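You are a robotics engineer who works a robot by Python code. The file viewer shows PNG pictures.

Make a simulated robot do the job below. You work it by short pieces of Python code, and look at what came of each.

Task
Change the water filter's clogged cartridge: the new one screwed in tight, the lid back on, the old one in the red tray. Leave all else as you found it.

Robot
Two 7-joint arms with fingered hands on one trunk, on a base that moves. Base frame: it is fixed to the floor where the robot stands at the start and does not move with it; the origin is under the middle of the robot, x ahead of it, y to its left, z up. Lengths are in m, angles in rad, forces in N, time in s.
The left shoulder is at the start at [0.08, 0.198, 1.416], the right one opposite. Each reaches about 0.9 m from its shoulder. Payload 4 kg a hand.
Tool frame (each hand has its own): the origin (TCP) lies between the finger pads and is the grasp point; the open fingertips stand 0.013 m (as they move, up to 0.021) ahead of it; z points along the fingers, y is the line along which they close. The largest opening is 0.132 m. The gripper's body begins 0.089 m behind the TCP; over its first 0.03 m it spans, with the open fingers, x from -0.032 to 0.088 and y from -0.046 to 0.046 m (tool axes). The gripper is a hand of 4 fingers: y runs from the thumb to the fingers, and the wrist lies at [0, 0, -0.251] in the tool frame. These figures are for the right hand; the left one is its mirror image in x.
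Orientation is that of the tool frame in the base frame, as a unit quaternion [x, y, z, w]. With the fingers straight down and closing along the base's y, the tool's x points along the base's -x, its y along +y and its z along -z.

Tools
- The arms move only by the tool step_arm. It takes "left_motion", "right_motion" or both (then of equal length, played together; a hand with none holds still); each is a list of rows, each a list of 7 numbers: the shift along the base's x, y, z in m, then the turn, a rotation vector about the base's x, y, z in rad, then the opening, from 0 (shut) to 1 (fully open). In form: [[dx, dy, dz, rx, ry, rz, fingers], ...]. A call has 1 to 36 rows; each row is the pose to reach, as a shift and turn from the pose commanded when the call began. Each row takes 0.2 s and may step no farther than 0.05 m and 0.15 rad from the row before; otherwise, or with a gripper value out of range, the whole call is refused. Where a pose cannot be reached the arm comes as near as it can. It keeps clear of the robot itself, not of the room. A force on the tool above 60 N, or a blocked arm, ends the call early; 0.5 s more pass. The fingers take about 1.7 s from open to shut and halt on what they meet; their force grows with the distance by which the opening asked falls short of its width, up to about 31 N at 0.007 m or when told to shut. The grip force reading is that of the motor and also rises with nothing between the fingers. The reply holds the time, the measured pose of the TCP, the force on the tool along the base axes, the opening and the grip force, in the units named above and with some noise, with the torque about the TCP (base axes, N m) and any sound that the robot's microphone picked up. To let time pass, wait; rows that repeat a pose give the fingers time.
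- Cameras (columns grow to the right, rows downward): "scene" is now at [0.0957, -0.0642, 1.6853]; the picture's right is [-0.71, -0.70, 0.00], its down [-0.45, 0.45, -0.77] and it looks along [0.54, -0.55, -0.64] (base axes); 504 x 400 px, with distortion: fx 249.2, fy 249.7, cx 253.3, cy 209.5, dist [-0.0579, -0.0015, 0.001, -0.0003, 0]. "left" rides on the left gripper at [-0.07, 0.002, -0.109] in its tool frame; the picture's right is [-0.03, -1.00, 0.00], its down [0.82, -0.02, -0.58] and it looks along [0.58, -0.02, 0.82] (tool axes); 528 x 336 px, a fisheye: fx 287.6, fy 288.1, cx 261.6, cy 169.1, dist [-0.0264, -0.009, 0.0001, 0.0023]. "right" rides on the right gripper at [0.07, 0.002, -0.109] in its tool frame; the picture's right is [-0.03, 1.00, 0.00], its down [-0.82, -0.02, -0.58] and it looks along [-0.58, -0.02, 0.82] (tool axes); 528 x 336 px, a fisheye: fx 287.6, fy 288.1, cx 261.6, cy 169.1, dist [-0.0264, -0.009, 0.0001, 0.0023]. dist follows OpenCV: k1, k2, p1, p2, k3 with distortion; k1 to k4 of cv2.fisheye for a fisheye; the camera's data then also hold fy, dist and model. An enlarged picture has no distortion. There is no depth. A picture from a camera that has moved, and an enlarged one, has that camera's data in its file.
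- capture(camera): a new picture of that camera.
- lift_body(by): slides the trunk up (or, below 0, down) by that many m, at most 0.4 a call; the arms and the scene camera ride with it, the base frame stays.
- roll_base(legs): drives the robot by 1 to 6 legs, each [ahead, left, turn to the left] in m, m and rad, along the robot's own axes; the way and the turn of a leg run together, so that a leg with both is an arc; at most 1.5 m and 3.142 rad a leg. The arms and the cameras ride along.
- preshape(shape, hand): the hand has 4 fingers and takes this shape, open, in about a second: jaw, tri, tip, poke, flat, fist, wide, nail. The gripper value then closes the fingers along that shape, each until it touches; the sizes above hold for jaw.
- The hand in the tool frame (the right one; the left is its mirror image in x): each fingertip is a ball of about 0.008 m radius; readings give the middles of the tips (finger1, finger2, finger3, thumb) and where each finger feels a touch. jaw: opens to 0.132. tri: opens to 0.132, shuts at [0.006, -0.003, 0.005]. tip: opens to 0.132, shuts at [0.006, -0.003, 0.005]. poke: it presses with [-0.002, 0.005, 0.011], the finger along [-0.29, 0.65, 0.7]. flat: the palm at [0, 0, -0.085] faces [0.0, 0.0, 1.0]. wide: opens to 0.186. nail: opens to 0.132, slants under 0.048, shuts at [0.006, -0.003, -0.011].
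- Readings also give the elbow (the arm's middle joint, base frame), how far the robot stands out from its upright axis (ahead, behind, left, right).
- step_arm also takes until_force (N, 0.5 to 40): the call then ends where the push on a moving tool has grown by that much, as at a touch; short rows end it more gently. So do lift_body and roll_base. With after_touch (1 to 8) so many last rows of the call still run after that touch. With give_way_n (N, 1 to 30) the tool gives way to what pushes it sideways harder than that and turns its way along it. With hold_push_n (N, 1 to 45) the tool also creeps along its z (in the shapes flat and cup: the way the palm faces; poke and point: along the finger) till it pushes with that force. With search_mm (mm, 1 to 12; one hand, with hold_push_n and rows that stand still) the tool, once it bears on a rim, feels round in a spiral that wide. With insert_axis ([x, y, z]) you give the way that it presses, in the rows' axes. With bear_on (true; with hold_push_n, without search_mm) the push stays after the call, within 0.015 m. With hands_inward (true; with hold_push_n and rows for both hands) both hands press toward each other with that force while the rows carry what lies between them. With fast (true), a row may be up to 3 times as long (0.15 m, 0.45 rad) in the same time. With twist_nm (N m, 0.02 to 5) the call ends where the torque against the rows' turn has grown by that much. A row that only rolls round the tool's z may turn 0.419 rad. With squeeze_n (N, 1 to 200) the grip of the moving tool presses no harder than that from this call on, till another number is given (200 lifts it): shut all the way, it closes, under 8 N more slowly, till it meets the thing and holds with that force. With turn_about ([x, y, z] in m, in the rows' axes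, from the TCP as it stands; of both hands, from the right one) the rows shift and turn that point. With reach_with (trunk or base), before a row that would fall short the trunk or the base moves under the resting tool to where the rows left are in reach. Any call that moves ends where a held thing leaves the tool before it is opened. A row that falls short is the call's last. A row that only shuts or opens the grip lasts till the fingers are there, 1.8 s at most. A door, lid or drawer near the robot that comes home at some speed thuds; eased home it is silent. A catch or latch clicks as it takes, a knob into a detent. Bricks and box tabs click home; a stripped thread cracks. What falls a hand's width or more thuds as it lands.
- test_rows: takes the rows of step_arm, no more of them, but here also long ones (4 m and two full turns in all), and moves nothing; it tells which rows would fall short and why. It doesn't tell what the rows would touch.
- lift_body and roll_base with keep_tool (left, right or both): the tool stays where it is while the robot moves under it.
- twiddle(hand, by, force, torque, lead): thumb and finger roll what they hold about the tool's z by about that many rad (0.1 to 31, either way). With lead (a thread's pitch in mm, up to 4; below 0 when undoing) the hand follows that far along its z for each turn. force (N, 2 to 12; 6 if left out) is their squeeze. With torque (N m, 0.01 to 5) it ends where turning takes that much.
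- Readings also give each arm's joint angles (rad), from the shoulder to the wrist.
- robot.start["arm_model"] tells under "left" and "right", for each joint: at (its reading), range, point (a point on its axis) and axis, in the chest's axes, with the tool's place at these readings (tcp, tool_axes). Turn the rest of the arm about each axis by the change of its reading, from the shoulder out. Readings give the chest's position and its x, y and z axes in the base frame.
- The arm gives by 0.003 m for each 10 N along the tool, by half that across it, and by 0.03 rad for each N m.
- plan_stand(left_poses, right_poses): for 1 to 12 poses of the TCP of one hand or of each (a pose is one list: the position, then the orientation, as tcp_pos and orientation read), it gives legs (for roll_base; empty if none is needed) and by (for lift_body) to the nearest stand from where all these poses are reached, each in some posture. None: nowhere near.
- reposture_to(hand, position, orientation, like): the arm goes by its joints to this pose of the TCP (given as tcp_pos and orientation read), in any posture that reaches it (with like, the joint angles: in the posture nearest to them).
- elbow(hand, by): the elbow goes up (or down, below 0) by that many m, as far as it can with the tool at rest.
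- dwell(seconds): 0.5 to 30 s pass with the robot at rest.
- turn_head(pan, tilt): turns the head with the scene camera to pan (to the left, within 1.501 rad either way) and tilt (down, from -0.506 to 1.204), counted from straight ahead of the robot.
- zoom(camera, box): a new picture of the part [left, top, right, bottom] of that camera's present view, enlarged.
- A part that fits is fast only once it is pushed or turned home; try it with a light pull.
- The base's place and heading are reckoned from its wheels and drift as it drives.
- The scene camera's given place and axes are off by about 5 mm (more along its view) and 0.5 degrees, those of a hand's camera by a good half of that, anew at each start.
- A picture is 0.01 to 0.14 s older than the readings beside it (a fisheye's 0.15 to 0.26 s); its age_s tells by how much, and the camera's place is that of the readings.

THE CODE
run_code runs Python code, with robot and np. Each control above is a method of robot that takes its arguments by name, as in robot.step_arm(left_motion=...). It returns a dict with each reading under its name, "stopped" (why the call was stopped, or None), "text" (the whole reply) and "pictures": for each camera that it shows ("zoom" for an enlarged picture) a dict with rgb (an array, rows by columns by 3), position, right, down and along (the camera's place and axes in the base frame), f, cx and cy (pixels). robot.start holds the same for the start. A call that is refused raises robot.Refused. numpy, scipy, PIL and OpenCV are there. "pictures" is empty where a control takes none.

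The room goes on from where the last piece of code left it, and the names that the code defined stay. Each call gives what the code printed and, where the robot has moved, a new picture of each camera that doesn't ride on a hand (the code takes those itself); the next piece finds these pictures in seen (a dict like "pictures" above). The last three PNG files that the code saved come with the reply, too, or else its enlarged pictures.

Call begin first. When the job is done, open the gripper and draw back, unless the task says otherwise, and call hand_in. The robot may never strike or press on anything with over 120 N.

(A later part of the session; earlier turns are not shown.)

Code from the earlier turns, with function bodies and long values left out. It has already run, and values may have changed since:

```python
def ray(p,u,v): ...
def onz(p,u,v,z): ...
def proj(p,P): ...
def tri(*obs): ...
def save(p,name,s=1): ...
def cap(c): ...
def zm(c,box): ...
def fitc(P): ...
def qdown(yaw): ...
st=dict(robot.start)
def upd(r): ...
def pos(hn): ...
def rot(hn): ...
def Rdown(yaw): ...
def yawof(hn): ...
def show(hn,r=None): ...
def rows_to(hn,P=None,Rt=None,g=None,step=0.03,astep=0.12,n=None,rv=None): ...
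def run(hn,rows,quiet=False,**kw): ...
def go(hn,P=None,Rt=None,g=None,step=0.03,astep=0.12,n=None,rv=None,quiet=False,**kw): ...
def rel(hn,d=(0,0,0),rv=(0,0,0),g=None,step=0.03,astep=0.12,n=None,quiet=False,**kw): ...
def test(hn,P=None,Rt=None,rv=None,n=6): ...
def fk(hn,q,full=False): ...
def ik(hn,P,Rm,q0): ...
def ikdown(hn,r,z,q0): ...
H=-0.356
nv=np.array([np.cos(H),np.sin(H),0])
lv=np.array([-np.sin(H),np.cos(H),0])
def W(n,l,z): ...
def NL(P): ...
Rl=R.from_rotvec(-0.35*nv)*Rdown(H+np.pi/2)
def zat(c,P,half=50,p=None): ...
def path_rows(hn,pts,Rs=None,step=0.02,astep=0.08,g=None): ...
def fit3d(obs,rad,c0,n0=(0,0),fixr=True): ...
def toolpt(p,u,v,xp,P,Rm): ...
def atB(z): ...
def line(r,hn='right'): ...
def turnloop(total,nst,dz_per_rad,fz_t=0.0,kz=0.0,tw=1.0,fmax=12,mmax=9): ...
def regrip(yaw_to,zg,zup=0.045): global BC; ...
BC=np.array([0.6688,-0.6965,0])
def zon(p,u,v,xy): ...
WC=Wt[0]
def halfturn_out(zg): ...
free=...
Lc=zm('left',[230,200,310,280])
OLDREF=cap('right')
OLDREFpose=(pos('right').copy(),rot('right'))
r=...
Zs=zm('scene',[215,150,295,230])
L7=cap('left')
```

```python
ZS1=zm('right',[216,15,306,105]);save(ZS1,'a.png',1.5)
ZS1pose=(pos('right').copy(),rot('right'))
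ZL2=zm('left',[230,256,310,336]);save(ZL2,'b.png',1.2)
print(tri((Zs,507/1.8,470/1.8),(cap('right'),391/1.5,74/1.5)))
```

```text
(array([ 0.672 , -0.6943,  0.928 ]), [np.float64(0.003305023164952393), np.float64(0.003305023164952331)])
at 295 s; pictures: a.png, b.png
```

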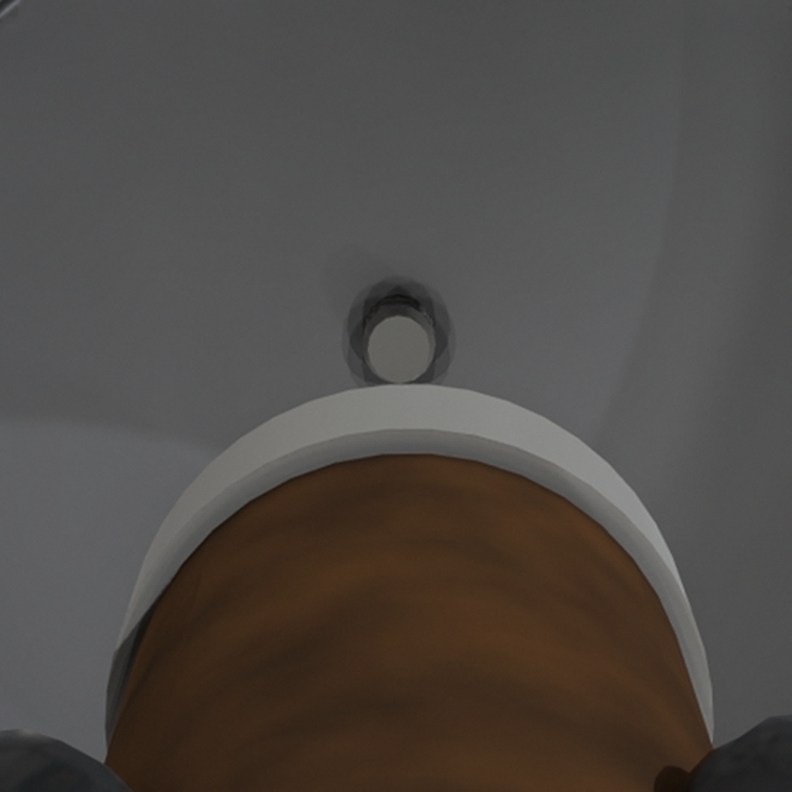

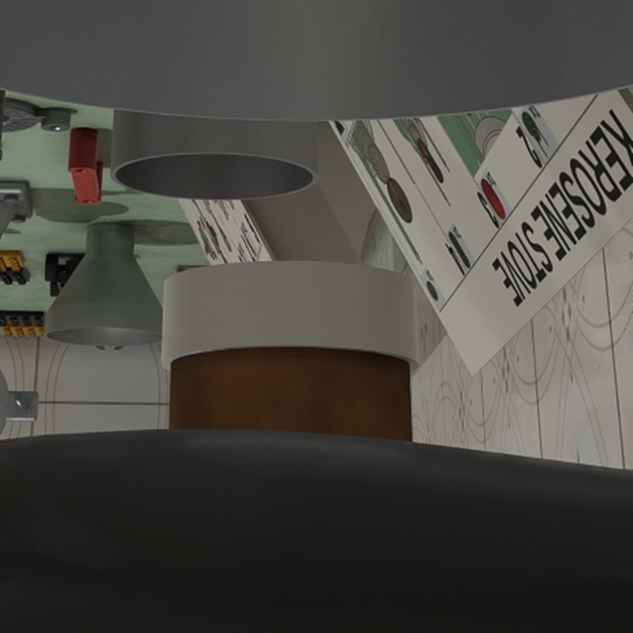

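```python
near=pos('right')+0.027*lv
print('foot z',zon(ZL2,292/1.2,261/1.2,near),'collar top',zon(ZL2,292/1.2,347/1.2,near),'tcp',pos('right'))
test('left',W(0.80,0.12,1.12),Rl)
go('left',W(0.80,0.12,1.12),Rl)
TR=W(0.567,-0.207,0)
Ry=Rdown(H+np.pi/2)
rows=path_rows('right',[W(0.71,-0.25,1.165),W(0.59,-0.21,1.03),TR+[0,0,0.92]],[Ry]*3,step=0.02)
t=robot.test_rows(right_motion=rows)['text'];print(len(rows),t)
```

```text
foot z 1.0881066760872011 collar top 1.1041851425707476 tcp [ 0.6674 -0.6974  1.1778]
every row is in reach
left fingertips at the last pose, as now bent (base frame): [[0.728, -0.125, 1.11], [0.716, -0.156, 1.122], [0.854, -0.208, 1.122], [0.866, -0.176, 1.11]]
left t 297.7 pos [ 0.7936 -0.1655  1.1201] yaw 1.218 z [-0.1157 -0.323  -0.9393] F [0.7, 0.7, -0.1] M [0.02, -0.01, 0.0] gap 0.132 gf 0.1 q [0.716, 0.824, 0.73, 0.206, 2.368, 2.597, -1.689] STOP: None
    right_touch [[0.0167, 0.0198, 0.0033], [-0.0162, 0.0196, 0.0046], [-0.0155, -0.0192, 0.0039], [0.0163, -0.0189, 0.0032]]
28 every row is in reach
right fingertips at the last pose, as now bent (base frame): [[0.432, -0.4, 0.916], [0.444, -0.366, 0.916], [0.488, -0.383, 0.916], [0.476, -0.417, 0.916]]
at 298 s; pictures: scene
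```

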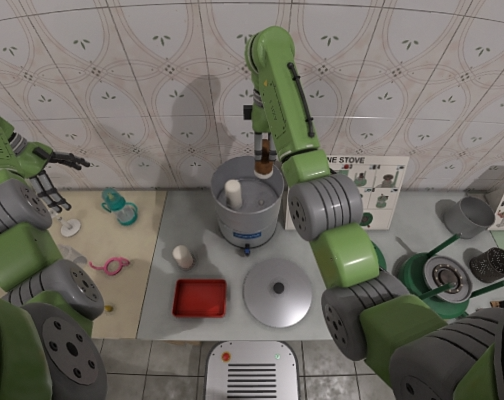

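```python
run('right',rows)
save(cap('right'),'a.png',1.5)
Zs=zm('scene',[150,220,260,330]);save(Zs,'b.png',1.5)
```

```text
right t 303.8 pos [ 0.4603 -0.3911  0.9204] yaw 1.213 z [-0.0016 -0.0011 -1.    ] F [0.3, 0.5, -2.0] M [0.0, 0.01, -0.01] gap 0.0338 gf 31.1 q [-1.033, -0.073, 0.817, 0.965, 2.419, 2.11, 0.311] STOP: None
    right_touch [[0.0152, 0.0202, 0.0035], [-0.0156, 0.0197, 0.0054], [-0.0158, -0.0191, 0.0042], [0.0172, -0.0193, 0.0031]]
at 304 s; pictures: scene, a.png, b.png
```

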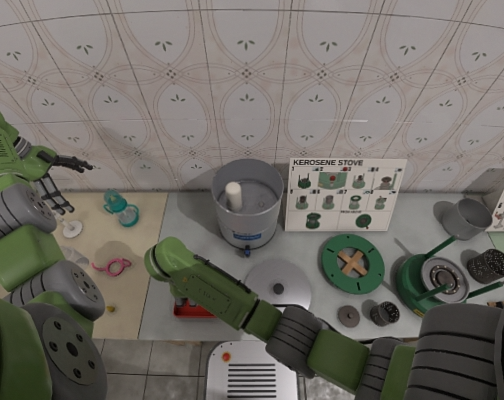

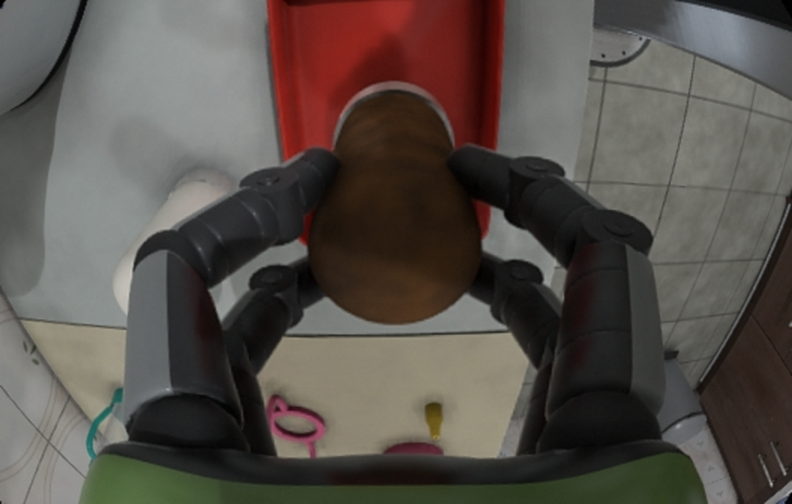

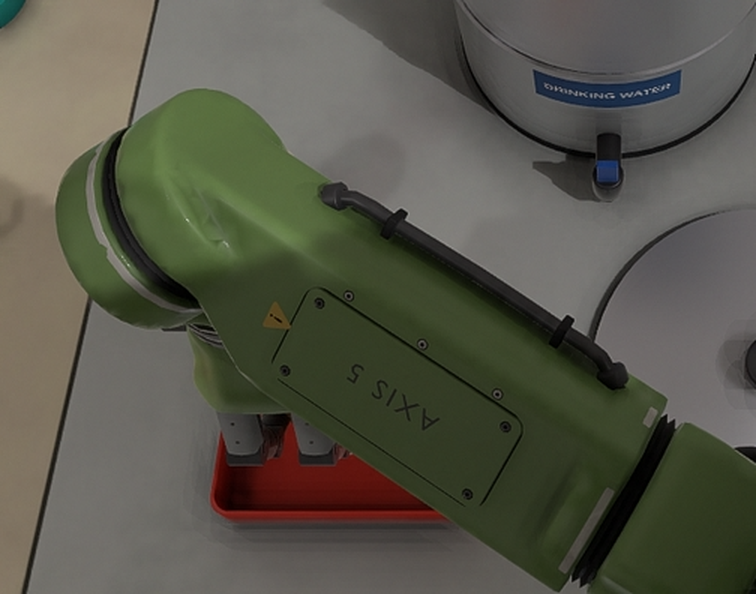

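```python
go('right',TR+[0,0,0.875],Ry,step=0.008,until_force=4,quiet=True)
assert not st['stopped']
r=go('right',TR+[0,0,0.85],Ry,step=0.002,until_force=4)
r=upd(robot.dwell(seconds=0.5));print(r['right_mean force'],pos('right'))
if r['right_mean force'][2]<-1.2:
    r=rel('right',[0,0,-0.0012],n=2);r=upd(robot.dwell(seconds=0.5));print(r['right_mean force'],pos('right'))
save(cap('right'),'a.png',1.5)
```

```text
right t 308.4 pos [ 0.4603 -0.391   0.8712] yaw 1.213 z [-0.0016 -0.0011 -1.    ] F [0.0, 0.2, -1.7] M [0.02, -0.01, -0.01] gap 0.0338 gf 31.2 q [-1.033, -0.016, 0.675, 0.93, 2.517, 1.934, 0.407] STOP: stopped in row 5 (right hand): the force on the tool changed by as much as was asked; the commanded pose now lies on the row's line, as far along as the tool got
    right_touch [[0.017, 0.0197, 0.0039], [-0.0162, 0.0204, 0.0046], [-0.0162, -0.0189, 0.0036], [0.0161, -0.0184, 0.0049]]
[0.04, -0.23, -2.51] [ 0.4595 -0.3918  0.8719]
right t 309.8 pos [ 0.4593 -0.3928  0.8719] yaw 1.213 z [-0.0011  0.0016 -1.    ] F [-0.6, -0.9, -2.9] M [0.04, -0.02, 0.01] gap 0.0338 gf 30.5 q [-1.033, -0.017, 0.675, 0.932, 2.515, 1.934, 0.405] STOP: None
    right_touch [[0.0166, 0.0198, 0.0033], [-0.0164, 0.0206, 0.0044], [-0.0153, -0.0189, 0.0041], [0.0164, -0.0189, 0.0038]]
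[-0.04, 0.06, -2.58] [ 0.4592 -0.3929  0.872 ]
at 310 s; pictures: scene, a.png
```

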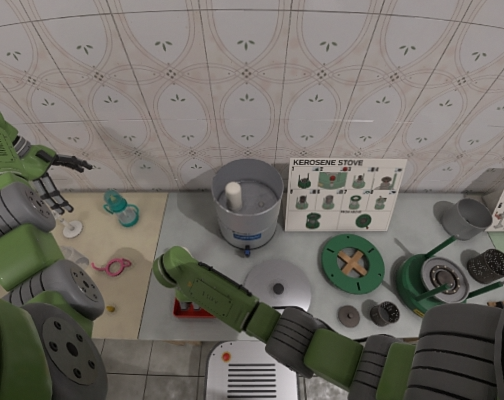

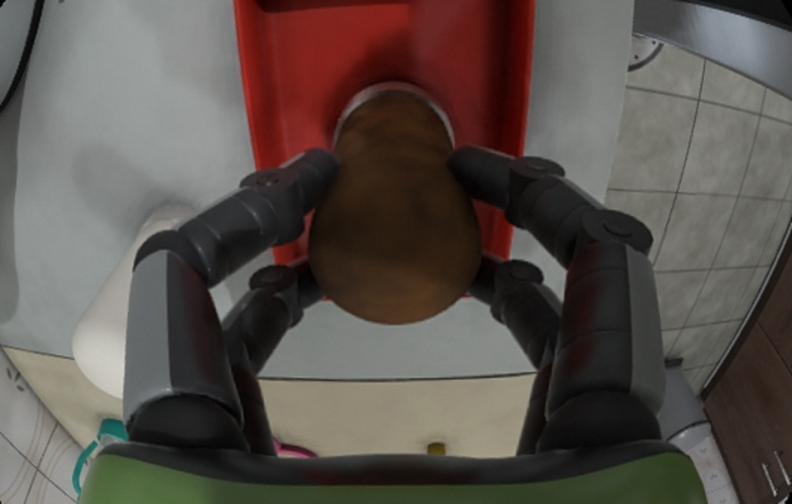

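```python
def settle(hn,ft,maxn=8,dz=-0.001):
    for i in range(maxn):
        rel(hn,[0,0,dz],n=1,quiet=True)
        r=upd(robot.dwell(seconds=0.5));print(pos(hn),r[hn+'_mean force'],r[hn+'_moment'])
        if r[hn+'_mean force'][2]>ft:return True
    return False
assert settle('right',-0.3)
rel('right',g=0.5,n=1)
rel('right',[0,0,0.07],step=0.012)
save(cap('right'),'a.png',1.5)
```

```text
[ 0.4596 -0.3913  0.8716] [-0.16, -0.09, -2.94] [0.05, 0.01, -0.03]
[ 0.4596 -0.3914  0.8713] [-0.29, -0.01, -0.86] [-0.05, -0.03, 0.0]
[ 0.4596 -0.3913  0.8712] [-0.1, 0.12, 1.51] [0.01, -0.04, -0.02]
right t 316.8 pos [ 0.4591 -0.392   0.8753] yaw 1.213 z [-0.0011  0.0016 -1.    ] F [0.0, 0.4, 0.9] M [-0.01, 0.04, 0.01] gap 0.0659 gf 0.1 q [-1.033, -0.023, 0.686, 0.937, 2.51, 1.946, 0.4] STOP: None
right t 319.1 pos [ 0.4606 -0.3927  0.9374] yaw 1.213 z [-0.0011  0.0016 -1.    ] F [0.1, -0.1, 0.5] M [0.02, -0.01, -0.01] gap 0.0659 gf 0.1 q [-1.031, -0.091, 0.857, 0.988, 2.377, 2.183, 0.267] STOP: None
at 319 s; pictures: scene, a.png
```

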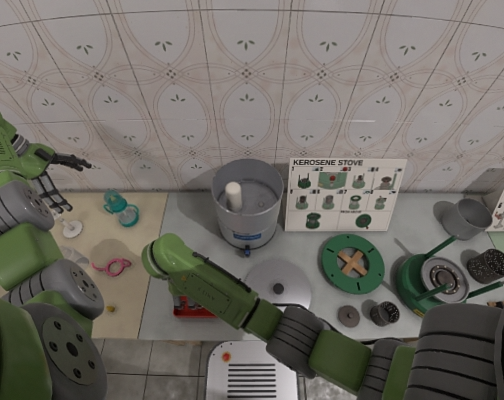

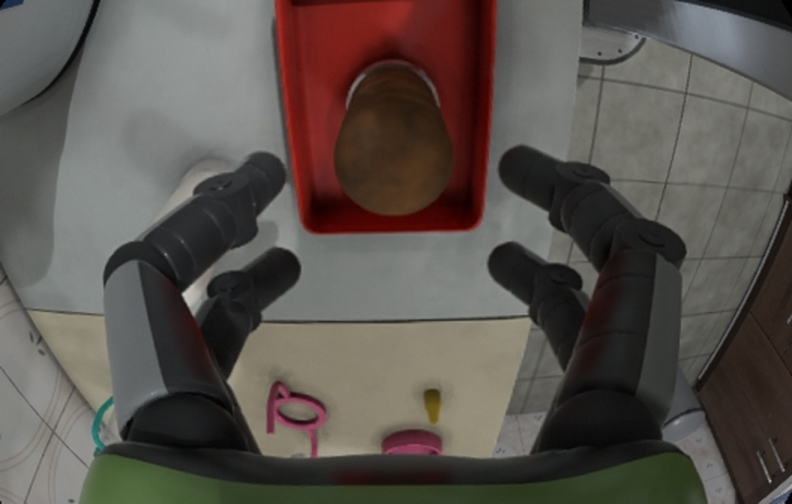

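```python
test('right',W(0.695,-0.137,0.94),Ry)
go('right',W(0.695,-0.137,0.94),Ry,step=0.02)
N1=cap('right');save(N1,'a.png',1.5)
test('right',W(0.695,-0.137,0.94),rv=[0,0,-np.pi/2]);test('right',W(0.695,-0.137,0.868),Ry)
go('right',W(0.695,-0.137,0.94),rv=[0,0,-np.pi/2])
N2=cap('right');save(N2,'b.png',1.5)
go('right',W(0.695,-0.137,0.93),rv=[0,0,np.pi/2])
N3=cap('right');save(N3,'c.png',1.5)
```

```text
every row is in reach
right fingertips at the last pose, as now bent (base frame): [[0.558, -0.373, 0.936], [0.57, -0.339, 0.936], [0.647, -0.367, 0.936], [0.635, -0.401, 0.936]]
right t 321.3 pos [ 0.601  -0.371   0.9398] yaw 1.218 z [ 0.0039 -0.0021 -1.    ] F [0.3, 0.6, -0.2] M [-0.03, 0.01, 0.01] gap 0.0659 gf 0.0 q [-0.906, 0.618, 0.394, 0.531, 2.545, 1.868, 0.309] STOP: None
every row is in reach
right fingertips at the last pose, as now bent (base frame): [[0.602, -0.325, 0.936], [0.636, -0.337, 0.936], [0.608, -0.414, 0.936], [0.574, -0.402, 0.936]]
every row is in reach
right fingertips at the last pose, as now bent (base frame): [[0.56, -0.372, 0.864], [0.573, -0.338, 0.864], [0.65, -0.367, 0.864], [0.637, -0.401, 0.864]]
right t 325.3 pos [ 0.6068 -0.3694  0.9415] yaw -0.350 z [-0.0014 -0.0079 -1.    ] F [0.7, 0.7, 0.3] M [-0.02, 0.02, -0.02] gap 0.0659 gf 0.0 q [-0.906, 0.695, 0.22, 0.656, 2.519, 1.913, 1.854] STOP: None
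right t 328.6 pos [ 0.6016 -0.3698  0.93  ] yaw 1.218 z [ 0.0072  0.0002 -1.    ] F [1.3, 0.0, 0.4] M [0.04, 0.0, 0.0] gap 0.0659 gf 0.0 q [-0.908, 0.627, 0.367, 0.525, 2.564, 1.824, 0.328] STOP: None
at 329 s; pictures: scene, a.png, b.png, c.png
```

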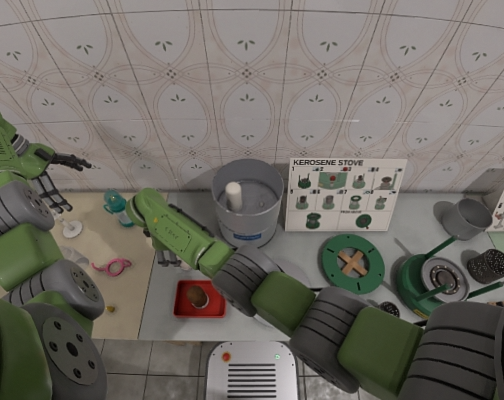

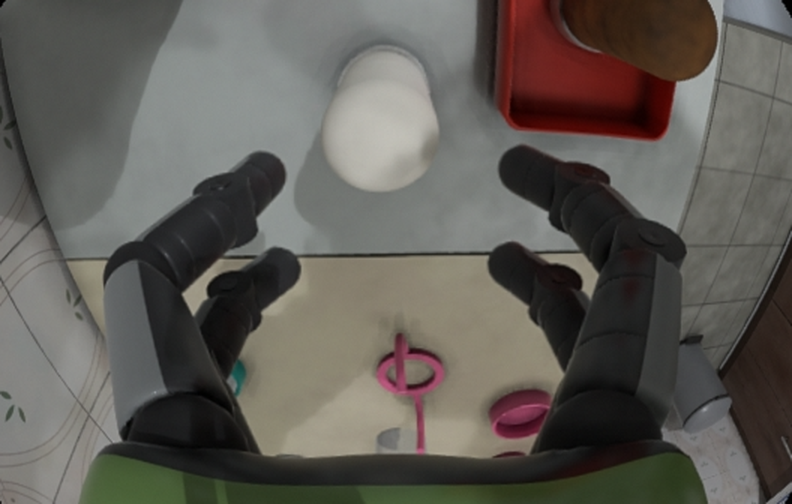

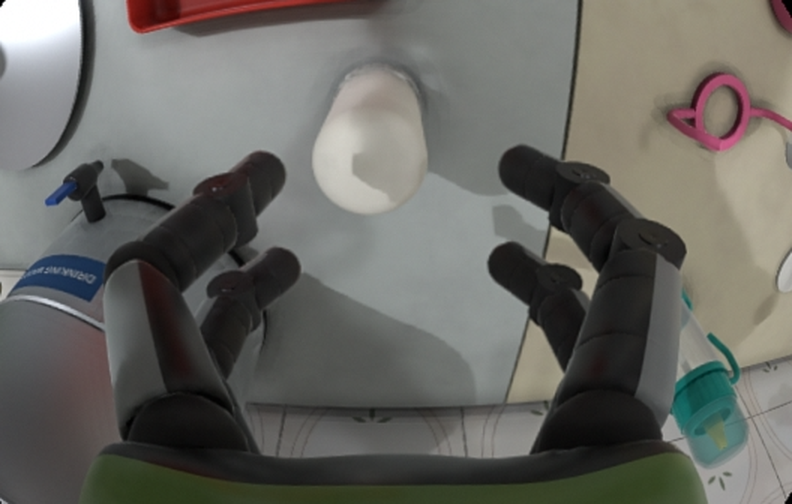

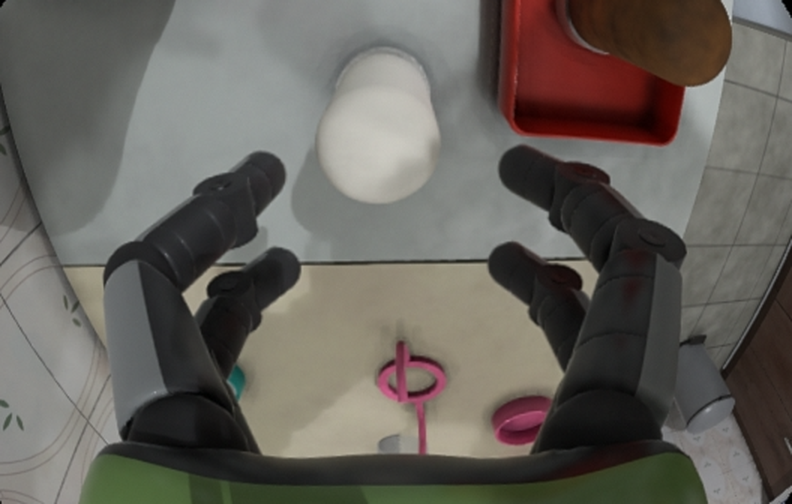

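```python
NC=tri((N1,381/1.5,134/1.5),(N2,370/1.5,158/1.5),(N3,378/1.5,143/1.5));print(NC,NL(NC[0]))
Pn=NC[0]*[1,1,0]
go('right',Pn+[0,0,0.915],Ry,step=0.005,g=0.46)
go('right',Pn+[0,0,0.869],Ry,step=0.005,until_force=3)
N4=cap('right');save(N4,'a.png',1.5)
```

```text
(array([ 0.605 , -0.3815,  0.8762]), [np.float64(0.00041805296996006385), np.float64(2.0737063955006572e-05), np.float64(0.00040910286782037107)]) [ 0.7    -0.1467  0.8762]
right t 330.1 pos [ 0.6047 -0.382   0.9134] yaw 1.220 z [-0.0056  0.001  -1.    ] F [-0.1, 0.1, 0.1] M [0.0, 0.0, 0.02] gap 0.0609 gf 0.0 q [-0.883, 0.654, 0.312, 0.503, 2.595, 1.772, 0.326] STOP: None
right t 332.7 pos [ 0.6069 -0.3817  0.8704] yaw 1.211 z [-0.0005 -0.0028 -1.    ] F [-0.4, -0.2, -0.7] M [0.03, -0.02, 0.0] gap 0.0609 gf 0.0 q [-0.885, 0.833, 0.061, 0.394, 2.69, 1.531, 0.442] STOP: None
at 333 s; pictures: scene, a.png
```

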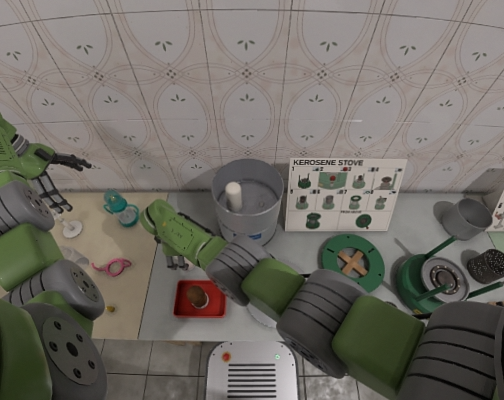

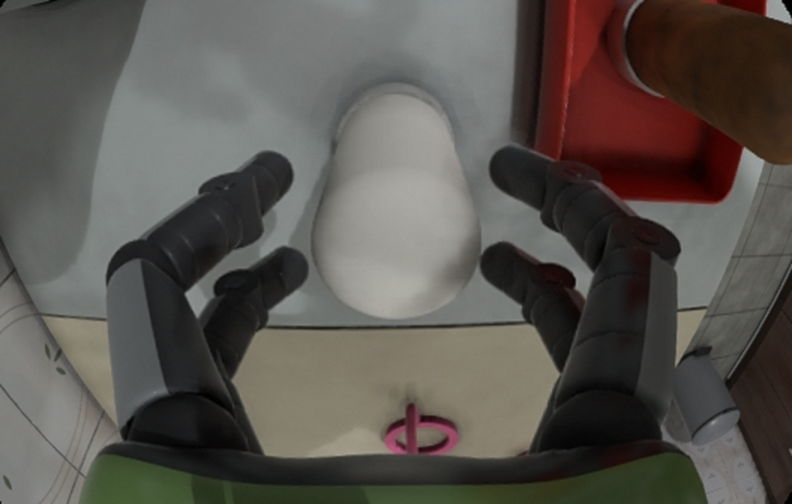

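```python
rel('right',[-0.0005,0,-0.002],n=1,quiet=True)
rel('right',g=0.0,n=1,squeeze_n=8)
r=rel('right',g=0.0,n=3,squeeze_n=200)
r=upd(robot.dwell(seconds=0.8));show('right',r);print(r['right_fingertips'],r['right_mean force'])
rel('right',[0,0,0.03],step=0.005)
r=upd(robot.dwell(seconds=0.6));print(r['right_fingertips'],r['right_mean force'],r['right_moment'])
N5=cap('right');save(N5,'a.png',1.5)
ZN=zm('right',[216,15,306,105]);save(ZN,'b.png',1.5)
```

```text
right t 335.1 pos [ 0.6054 -0.3825  0.8673] yaw 1.213 z [ 0.0011 -0.0016 -1.    ] F [-0.1, 1.1, -0.2] M [0.0, -0.03, -0.01] gap 0.0353 gf 6.6 q [-0.885, 0.834, 0.056, 0.393, 2.691, 1.524, 0.443] STOP: None
    right_touch [[0.0135, 0.02, 0.0052], [-0.0161, 0.0208, 0.0045], [-0.0161, -0.0205, 0.0048], [0.0143, -0.0205, 0.0046]]
right t 336.6 pos [ 0.607  -0.3814  0.8686] yaw 1.213 z [ 0.0011 -0.0016 -1.    ] F [0.2, 0.5, 0.2] M [0.01, 0.01, 0.02] gap 0.0341 gf 27.2 q [-0.887, 0.843, 0.047, 0.387, 2.693, 1.518, 0.447] STOP: None
    right_touch [[0.0151, 0.0187, 0.0043], [-0.0156, 0.0207, 0.0047], [-0.0163, -0.02, 0.0042], [0.0159, -0.018, 0.004]]
right t 337.4 pos [ 0.6069 -0.3814  0.8684] yaw 1.213 z [ 0.0011 -0.0016 -1.    ] F [-0.2, 0.4, 0.4] M [-0.02, -0.01, -0.05] gap 0.0341 gf 27.3 q [-0.887, 0.843, 0.049, 0.389, 2.693, 1.518, 0.447] STOP: None
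    right_touch [[0.0154, 0.0187, 0.0035], [-0.0165, 0.021, 0.0048], [-0.0165, -0.0211, 0.0039], [0.0164, -0.0171, 0.0047]]
[[0.0184, 0.0223, 0.0029], [-0.0179, 0.0244, 0.0051], [-0.0186, -0.0249, 0.0039], [0.0187, -0.0209, 0.0037]] [-0.13, 0.33, -0.37]
right t 339.9 pos [ 0.6057 -0.3813  0.8983] yaw 1.213 z [ 0.0011 -0.0016 -1.    ] F [-0.3, -0.3, -3.5] M [0.01, -0.02, 0.0] gap 0.0341 gf 30.9 q [-0.885, 0.698, 0.237, 0.482, 2.62, 1.698, 0.372] STOP: None
    right_touch [[0.015, 0.0191, 0.0038], [-0.0161, 0.0209, 0.0059], [-0.0157, -0.021, 0.004], [0.0162, -0.0174, 0.0035]]
[[0.0184, 0.0223, 0.0029], [-0.0179, 0.0244, 0.0051], [-0.0186, -0.0249, 0.0039], [0.0187, -0.0209, 0.0037]] [-0.32, 0.35, -2.15] [0.02, 0.0, 0.0]
at 341 s; pictures: scene, a.png, b.png
```

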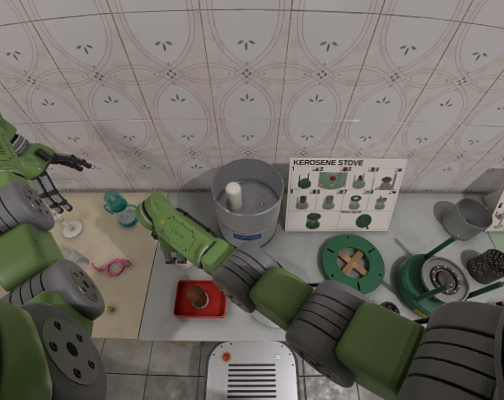

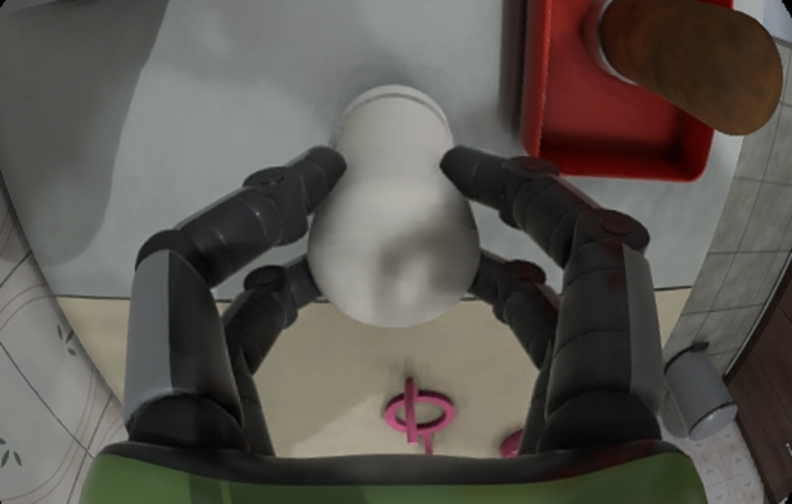

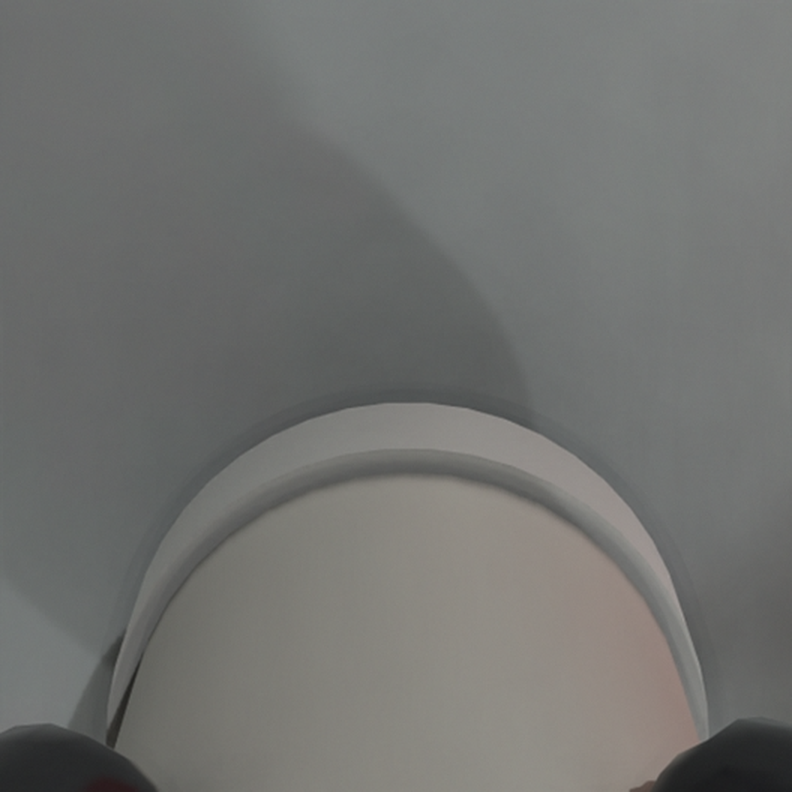

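```python
rows=path_rows('right',[W(0.70,-0.15,1.02),W(0.715,-0.19,1.17),ZS1pose[0]],[Ry]*3,step=0.02)
t=robot.test_rows(right_motion=rows)['text'];print(len(rows),t)
assert t.startswith('every')
run('right',rows)
upd(robot.dwell(seconds=0.5))
ZS2=zm('right',[216,15,306,105]);save(ZS2,'a.png',1.5)
print(pos('right'),ZS1pose[0],rot('right').apply([0,0,1]))
Zs=zm('scene',[215,150,295,230]);save(Zs,'b.png',1.8)
```

```text
29 every row is in reach
right fingertips at the last pose, as now bent (base frame): [[0.641, -0.706, 1.173], [0.65, -0.671, 1.172], [0.697, -0.688, 1.173], [0.681, -0.722, 1.173]]
right t 346.8 pos [ 0.6689 -0.6973  1.1779] yaw 1.213 z [ 0.  0. -1.] F [-0.5, 0.2, -2.9] M [0.03, 0.0, -0.03] gap 0.0335 gf 30.9 q [-0.3, 0.557, 1.169, 0.223, 2.126, 2.538, -0.712] STOP: None
    right_touch [[0.0159, 0.018, 0.0047], [-0.0163, 0.0202, 0.0056], [-0.0169, -0.0202, 0.004], [0.0159, -0.018, 0.004]]
[ 0.669  -0.6971  1.1782] [ 0.6674 -0.6974  1.1778] [ 0.0011 -0.0016 -1.    ]
at 347 s; pictures: scene, a.png, b.png
```

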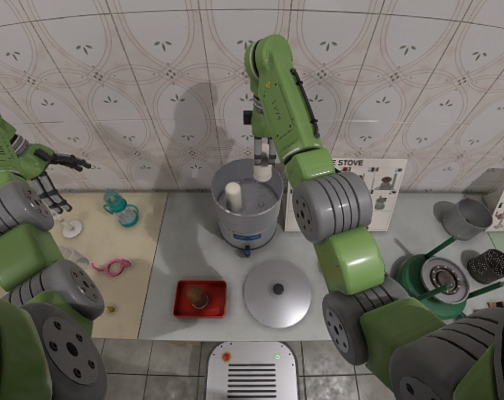

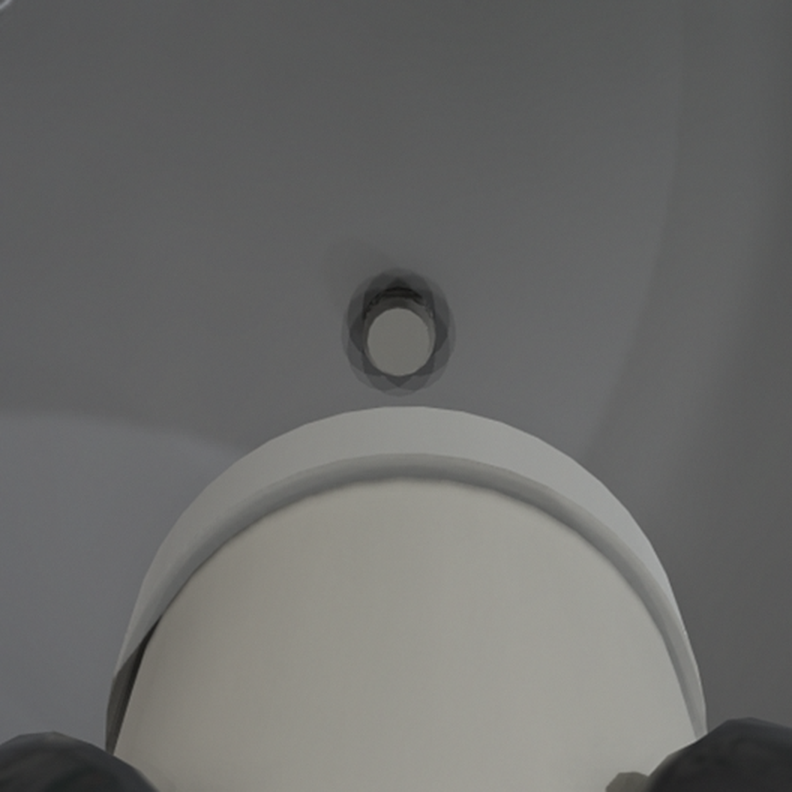

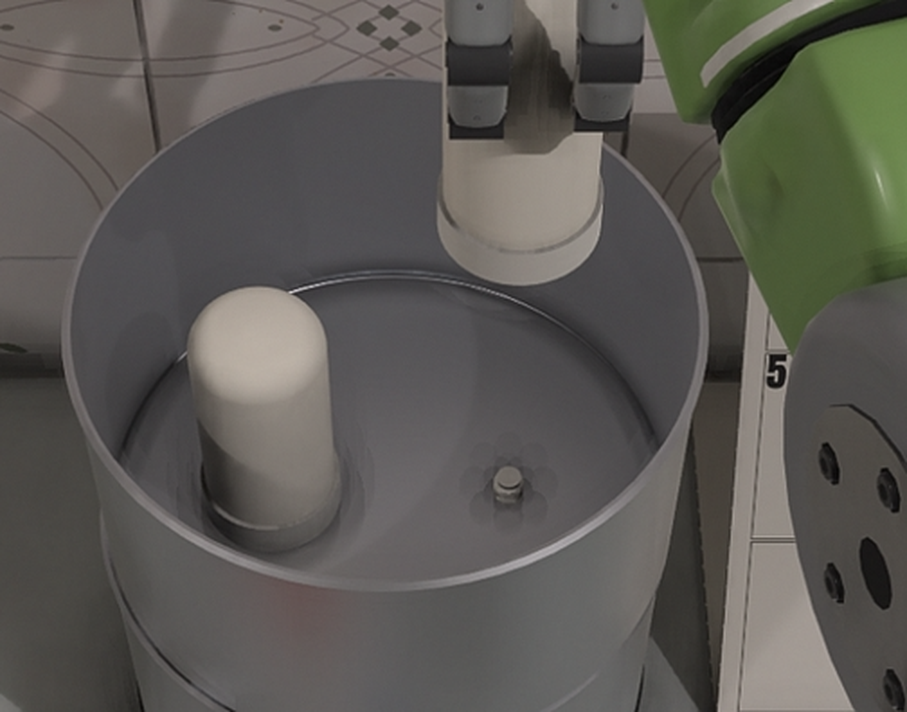

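```python
PT=np.array([0.6689,-0.6969,0])-0.0018*lv-0.0003*nv
go('right',PT+[0,0,1.06],Ry,step=0.012,until_force=5)
go('right',PT+[0,0,1.028],Ry,step=0.005,until_force=3)
upd(robot.dwell(seconds=0.5));print(pos('right'),PT,OLDREFpose[0])
Q=cap('right')
save(np.vstack([OLDREF['rgb'][:320],Q['rgb'][:320]]),'a.png',1.6)
Zs=zm('scene',[215,165,280,230]);save(Zs,'b.png',1.8)
```

```text
right t 352.5 pos [ 0.6671 -0.6989  1.059 ] yaw 1.213 z [ 0.0021  0.0039 -1.    ] F [0.0, 0.3, -1.6] M [0.01, 0.0, 0.0] gap 0.0334 gf 30.9 q [-0.295, 0.419, 0.92, 0.471, 2.325, 2.267, -0.522] STOP: None
    right_touch [[0.0157, 0.0178, 0.0047], [-0.0161, 0.0207, 0.0046], [-0.0173, -0.0215, 0.0038], [0.0149, -0.0183, 0.0042]]
right t 354.4 pos [ 0.6674 -0.6977  1.0279] yaw 1.218 z [-0.0011  0.0016 -1.    ] F [-0.6, -0.2, -2.5] M [-0.05, -0.03, 0.01] gap 0.0334 gf 31.1 q [-0.295, 0.421, 0.833, 0.499, 2.381, 2.18, -0.475] STOP: None
    right_touch [[0.015, 0.0183, 0.0053], [-0.0168, 0.021, 0.0044], [-0.017, -0.0211, 0.0052], [0.0152, -0.0182, 0.0034]]
[ 0.6672 -0.6974  1.028 ] [ 0.668  -0.6985  0.    ] [ 0.6682 -0.6983  1.0231]
at 355 s; pictures: scene, a.png, b.png
```

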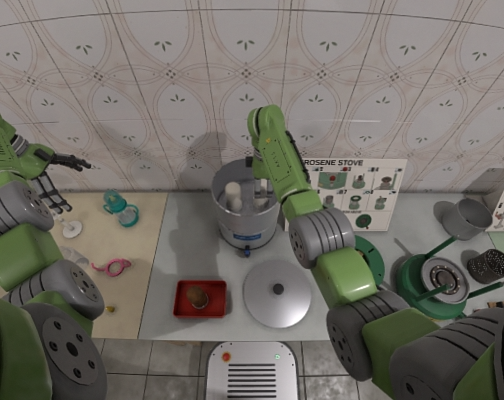

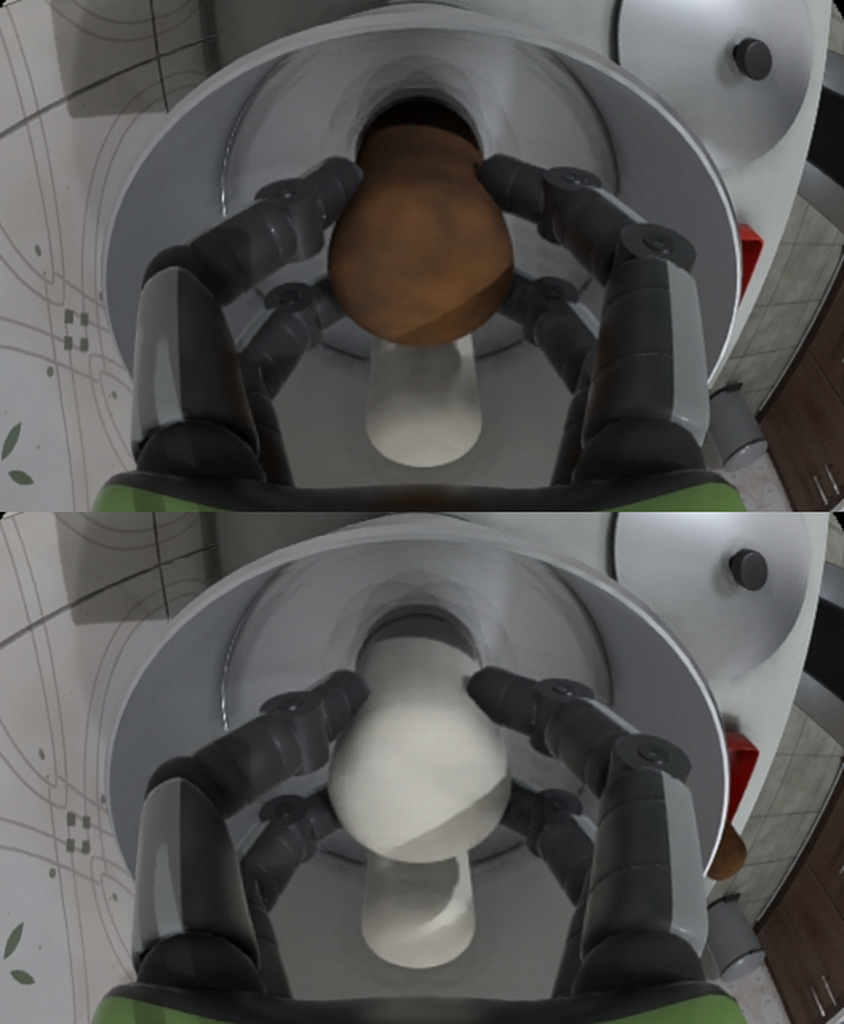

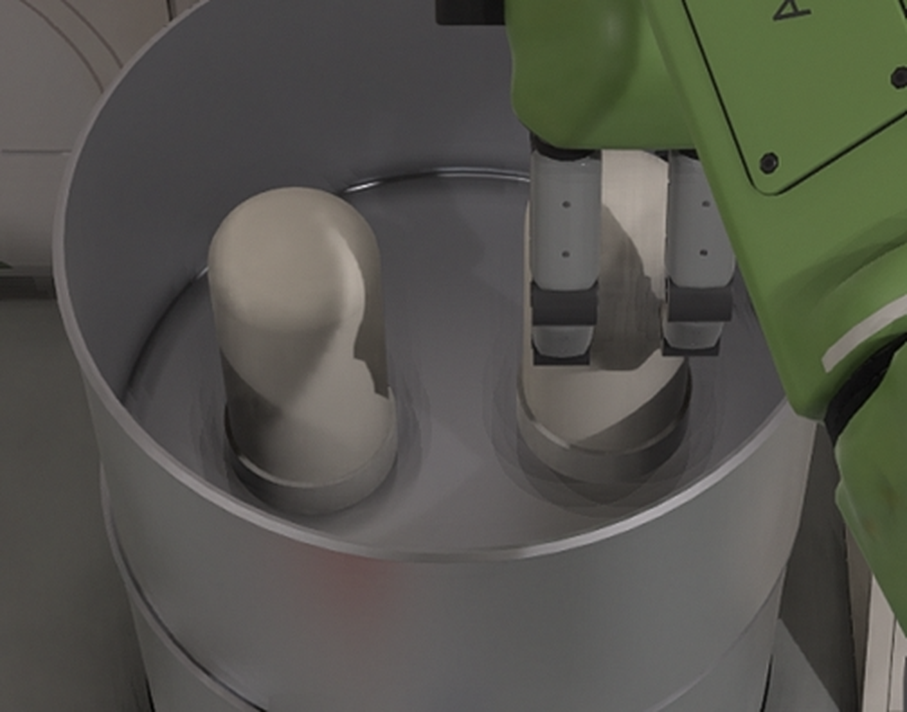

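```python
rel('right',[0.0009,-0.0011,-0.002],n=2,quiet=True)
upd(robot.dwell(seconds=0.5));print(pos('right'))
r=rel('right',[0,0,-0.02],n=20,until_force=3.5)
r=upd(robot.dwell(seconds=0.5));print(pos('right'),r['right_mean force'],r['right_moment'])
settle('right',0.5,maxn=4)
Zs=zm('scene',[215,165,280,230]);save(Zs,'b.png',1.8)
```

```text
[ 0.6682 -0.6982  1.0266]
right t 360.0 pos [ 0.6684 -0.6992  1.0122] yaw 1.221 z [-0.0023  0.0033 -1.    ] F [1.1, 0.1, -4.8] M [-0.02, 0.02, 0.0] gap 0.0334 gf 30.7 q [-0.293, 0.426, 0.785, 0.511, 2.409, 2.131, -0.447] STOP: stopped in row 16 (right hand): the force on the tool changed by as much as was asked; the commanded pose now lies on the row's line, as far along as the tool got
    right_touch [[0.0145, 0.0177, 0.0045], [-0.0156, 0.0213, 0.0053], [-0.0171, -0.0213, 0.0044], [0.0153, -0.0174, 0.0042]]
[ 0.6678 -0.6982  1.014 ] [0.23, -0.33, -3.45] [0.01, 0.0, 0.02]
[ 0.6685 -0.6993  1.0147] [0.24, -0.16, -2.26] [-0.06, 0.02, -0.02]
[ 0.6674 -0.6998  1.0137] [-0.1, 0.09, -2.52] [-0.02, -0.01, -0.05]
[ 0.668  -0.6987  1.0121] [0.14, 0.0, -1.49] [-0.04, -0.01, -0.02]
[ 0.668  -0.6987  1.012 ] [0.12, 0.11, -1.68] [-0.02, 0.01, 0.0]
at 365 s; pictures: scene, b.png
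```

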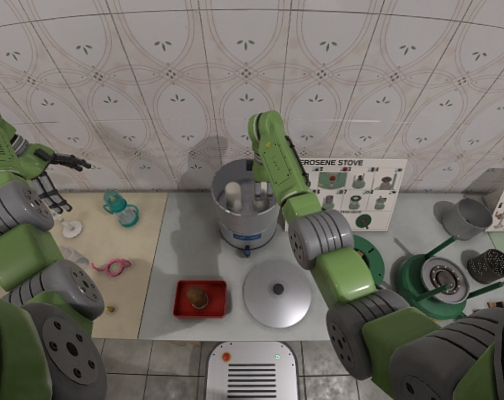

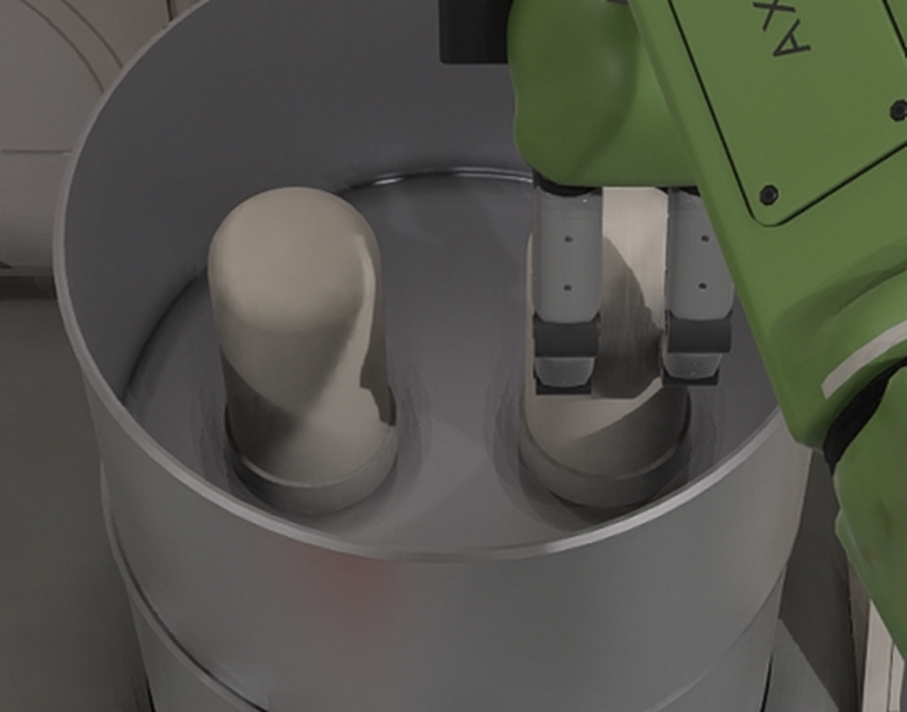

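```python
settle('right',2.0,maxn=5)
test('left',W(0.85,-0.10,1.07),Rl)
go('left',W(0.85,-0.10,1.07),Rl)
Lc=zat('left',[0.669,-0.697,1.02],40);save(Lc,'a.png',1.2)
print(pos('right'),st['right_wrist_force'])
```

```text
[ 0.6684 -0.6986  1.0119] [-0.06, 0.07, 1.63] [-0.06, 0.03, -0.02]
[ 0.6684 -0.6986  1.0119] [-0.09, -0.08, 3.93] [0.0, 0.03, 0.0]
every row is in reach
left fingertips at the last pose, as now bent (base frame): [[0.698, -0.351, 1.057], [0.686, -0.382, 1.07], [0.825, -0.434, 1.07], [0.837, -0.402, 1.058]]
left t 370.7 pos [ 0.7612 -0.3897  1.068 ] yaw 1.210 z [-0.1224 -0.3216 -0.9389] F [-0.1, -0.1, 0.2] M [-0.02, 0.02, -0.04] gap 0.132 gf 0.2 q [0.332, 0.372, 0.838, 0.658, 2.459, 2.573, -1.255] STOP: None
    right_touch [[0.0155, 0.0187, 0.005], [-0.0164, 0.0214, 0.004], [-0.0171, -0.0211, 0.0036], [0.0154, -0.0178, 0.0045]]
[ 0.6682 -0.7     1.0115] [-1.2, -0.1, 4.4]
at 371 s; pictures: scene, a.png
```

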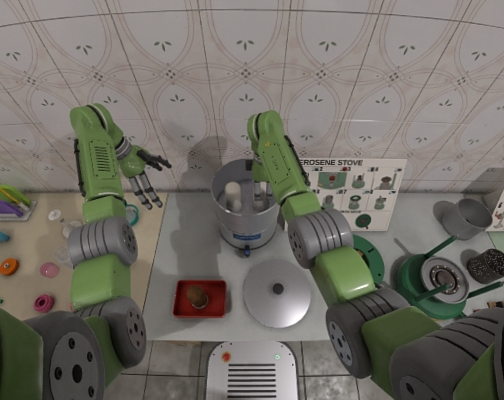

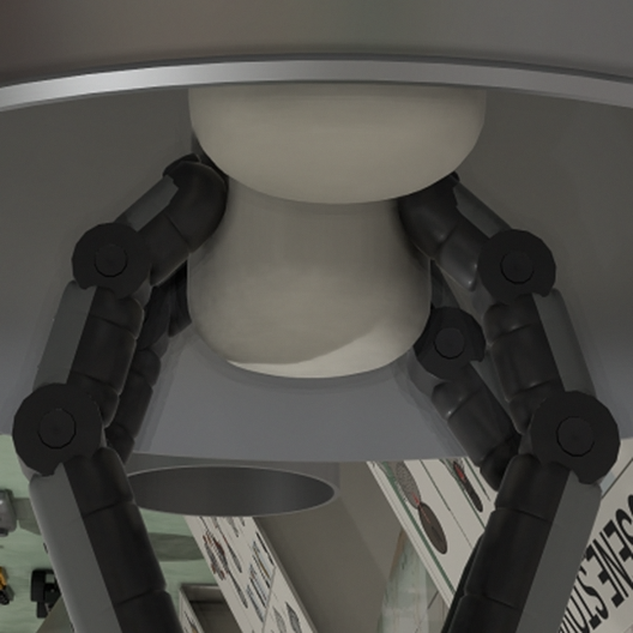

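```python
print('new',zon(Lc,308/1.2,378/1.2,BC),zon(Lc,337/1.2,204/1.2,WC))
ok=turnloop(-np.pi,9,0.0003,fz_t=4.0,kz=0.0002,tw=0.3)
print(ok)
Lc=zat('left',[0.669,-0.697,1.02],40);save(Lc,'a.png',1.2)
save(cap('right'),'b.png',1.5)
```

```text
new 1.0361986359628228 1.0315614754297155
0.869 [ 0.6671 -0.6984  1.0109] [-2.6, 0.3, 4.6] [0.0, -0.04, 0.0] q7 -0.108 gap 0.033 None []
0.524 [ 0.6679 -0.6974  1.0116] [-1.6, 1.5, 4.4] [-0.04, 0.0, 0.01] q7 0.216 gap 0.033 None []
0.174 [ 0.6667 -0.6978  1.0117] [0.3, 1.7, 4.9] [-0.01, 0.01, 0.04] q7 0.55 gap 0.033 None []
-0.174 [ 0.6667 -0.6961  1.0119] [-1.8, 3.1, 4.4] [-0.01, 0.01, 0.04] q7 0.887 gap 0.033 None []
-0.522 [ 0.6671 -0.6962  1.0104] [-0.1, 2.4, 4.8] [-0.02, 0.0, 0.03] q7 1.222 gap 0.033 None []
-0.871 [ 0.6664 -0.6953  1.0108] [1.0, 3.6, 2.1] [-0.02, -0.05, 0.07] q7 1.553 gap 0.033 None []
-1.225 [ 0.6681 -0.6957  1.01  ] [0.8, 3.1, 3.8] [0.0, -0.02, 0.01] q7 1.897 gap 0.033 None []
-1.569 [ 0.669  -0.6955  1.0111] [3.3, 2.9, 2.0] [0.03, 0.01, 0.05] q7 2.236 gap 0.033 None []
-1.923 [ 0.6695 -0.693   1.0112] [6.3, 2.9, 2.2] [-0.01, -0.12, 0.06] q7 2.578 gap 0.033 None []
True
at 382 s; pictures: scene, a.png, b.png
```

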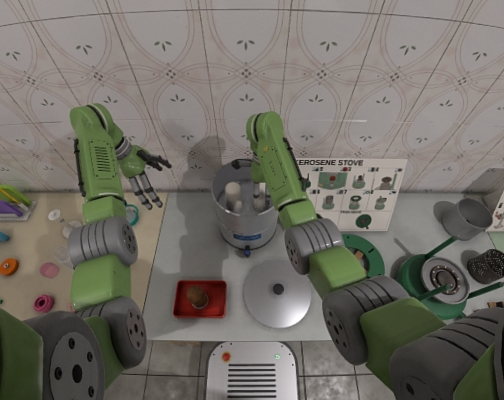

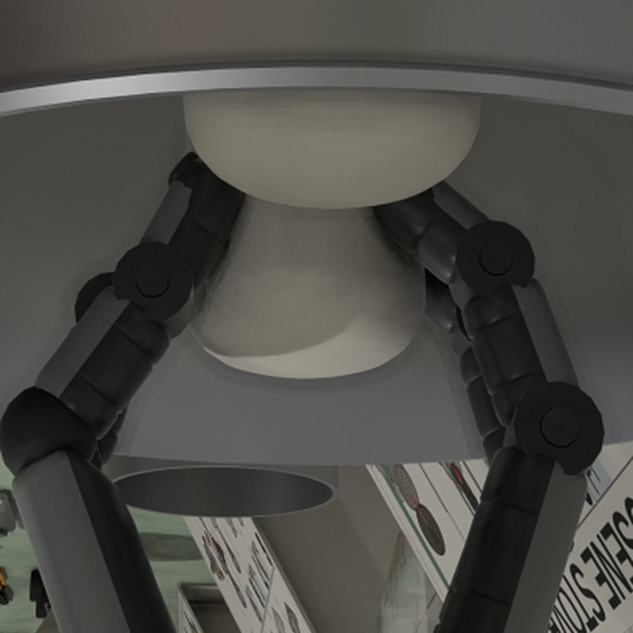

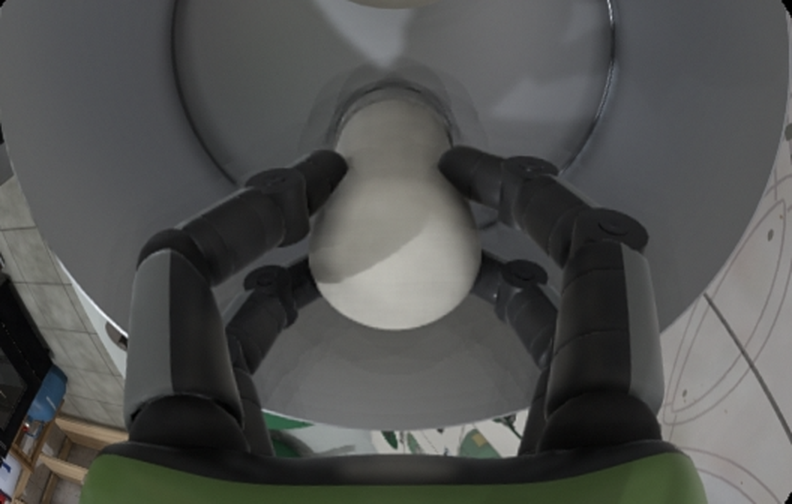

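```python
print('new',zon(Lc,308/1.2,379/1.2,BC),zon(Lc,332/1.2,209/1.2,WC))
rel('right',[0.0009,0.0004,0],n=1,quiet=True)
for i in range(7):
    r=rel('right',[0,0,0.001],n=1,quiet=True)
    r=upd(robot.dwell(seconds=0.5));print(pos('right'),r['right_mean force'],r['right_moment'])
    if r['right_mean force'][2]<-5.5:break
```

```text
new 1.0368702759027457 1.0330300888901736
[ 0.6696 -0.693   1.0112] [1.74, 1.37, 3.4] [0.01, -0.04, -0.01]
[ 0.6696 -0.693   1.0112] [2.51, 1.57, 1.87] [0.0, -0.09, 0.05]
[ 0.6696 -0.693   1.0113] [3.23, 1.46, -0.24] [0.01, -0.04, 0.03]
[ 0.6696 -0.693   1.0113] [3.31, 1.68, -2.15] [-0.06, -0.04, 0.0]
[ 0.6695 -0.693   1.0114] [4.34, 1.6, -3.44] [-0.02, -0.08, 0.05]
[ 0.6695 -0.693   1.0114] [5.41, 1.88, -5.28] [-0.02, -0.1, 0.0]
[ 0.6694 -0.693   1.0115] [5.68, 1.72, -7.26] [-0.05, -0.14, 0.04]
at 392 s; pictures: scene
```

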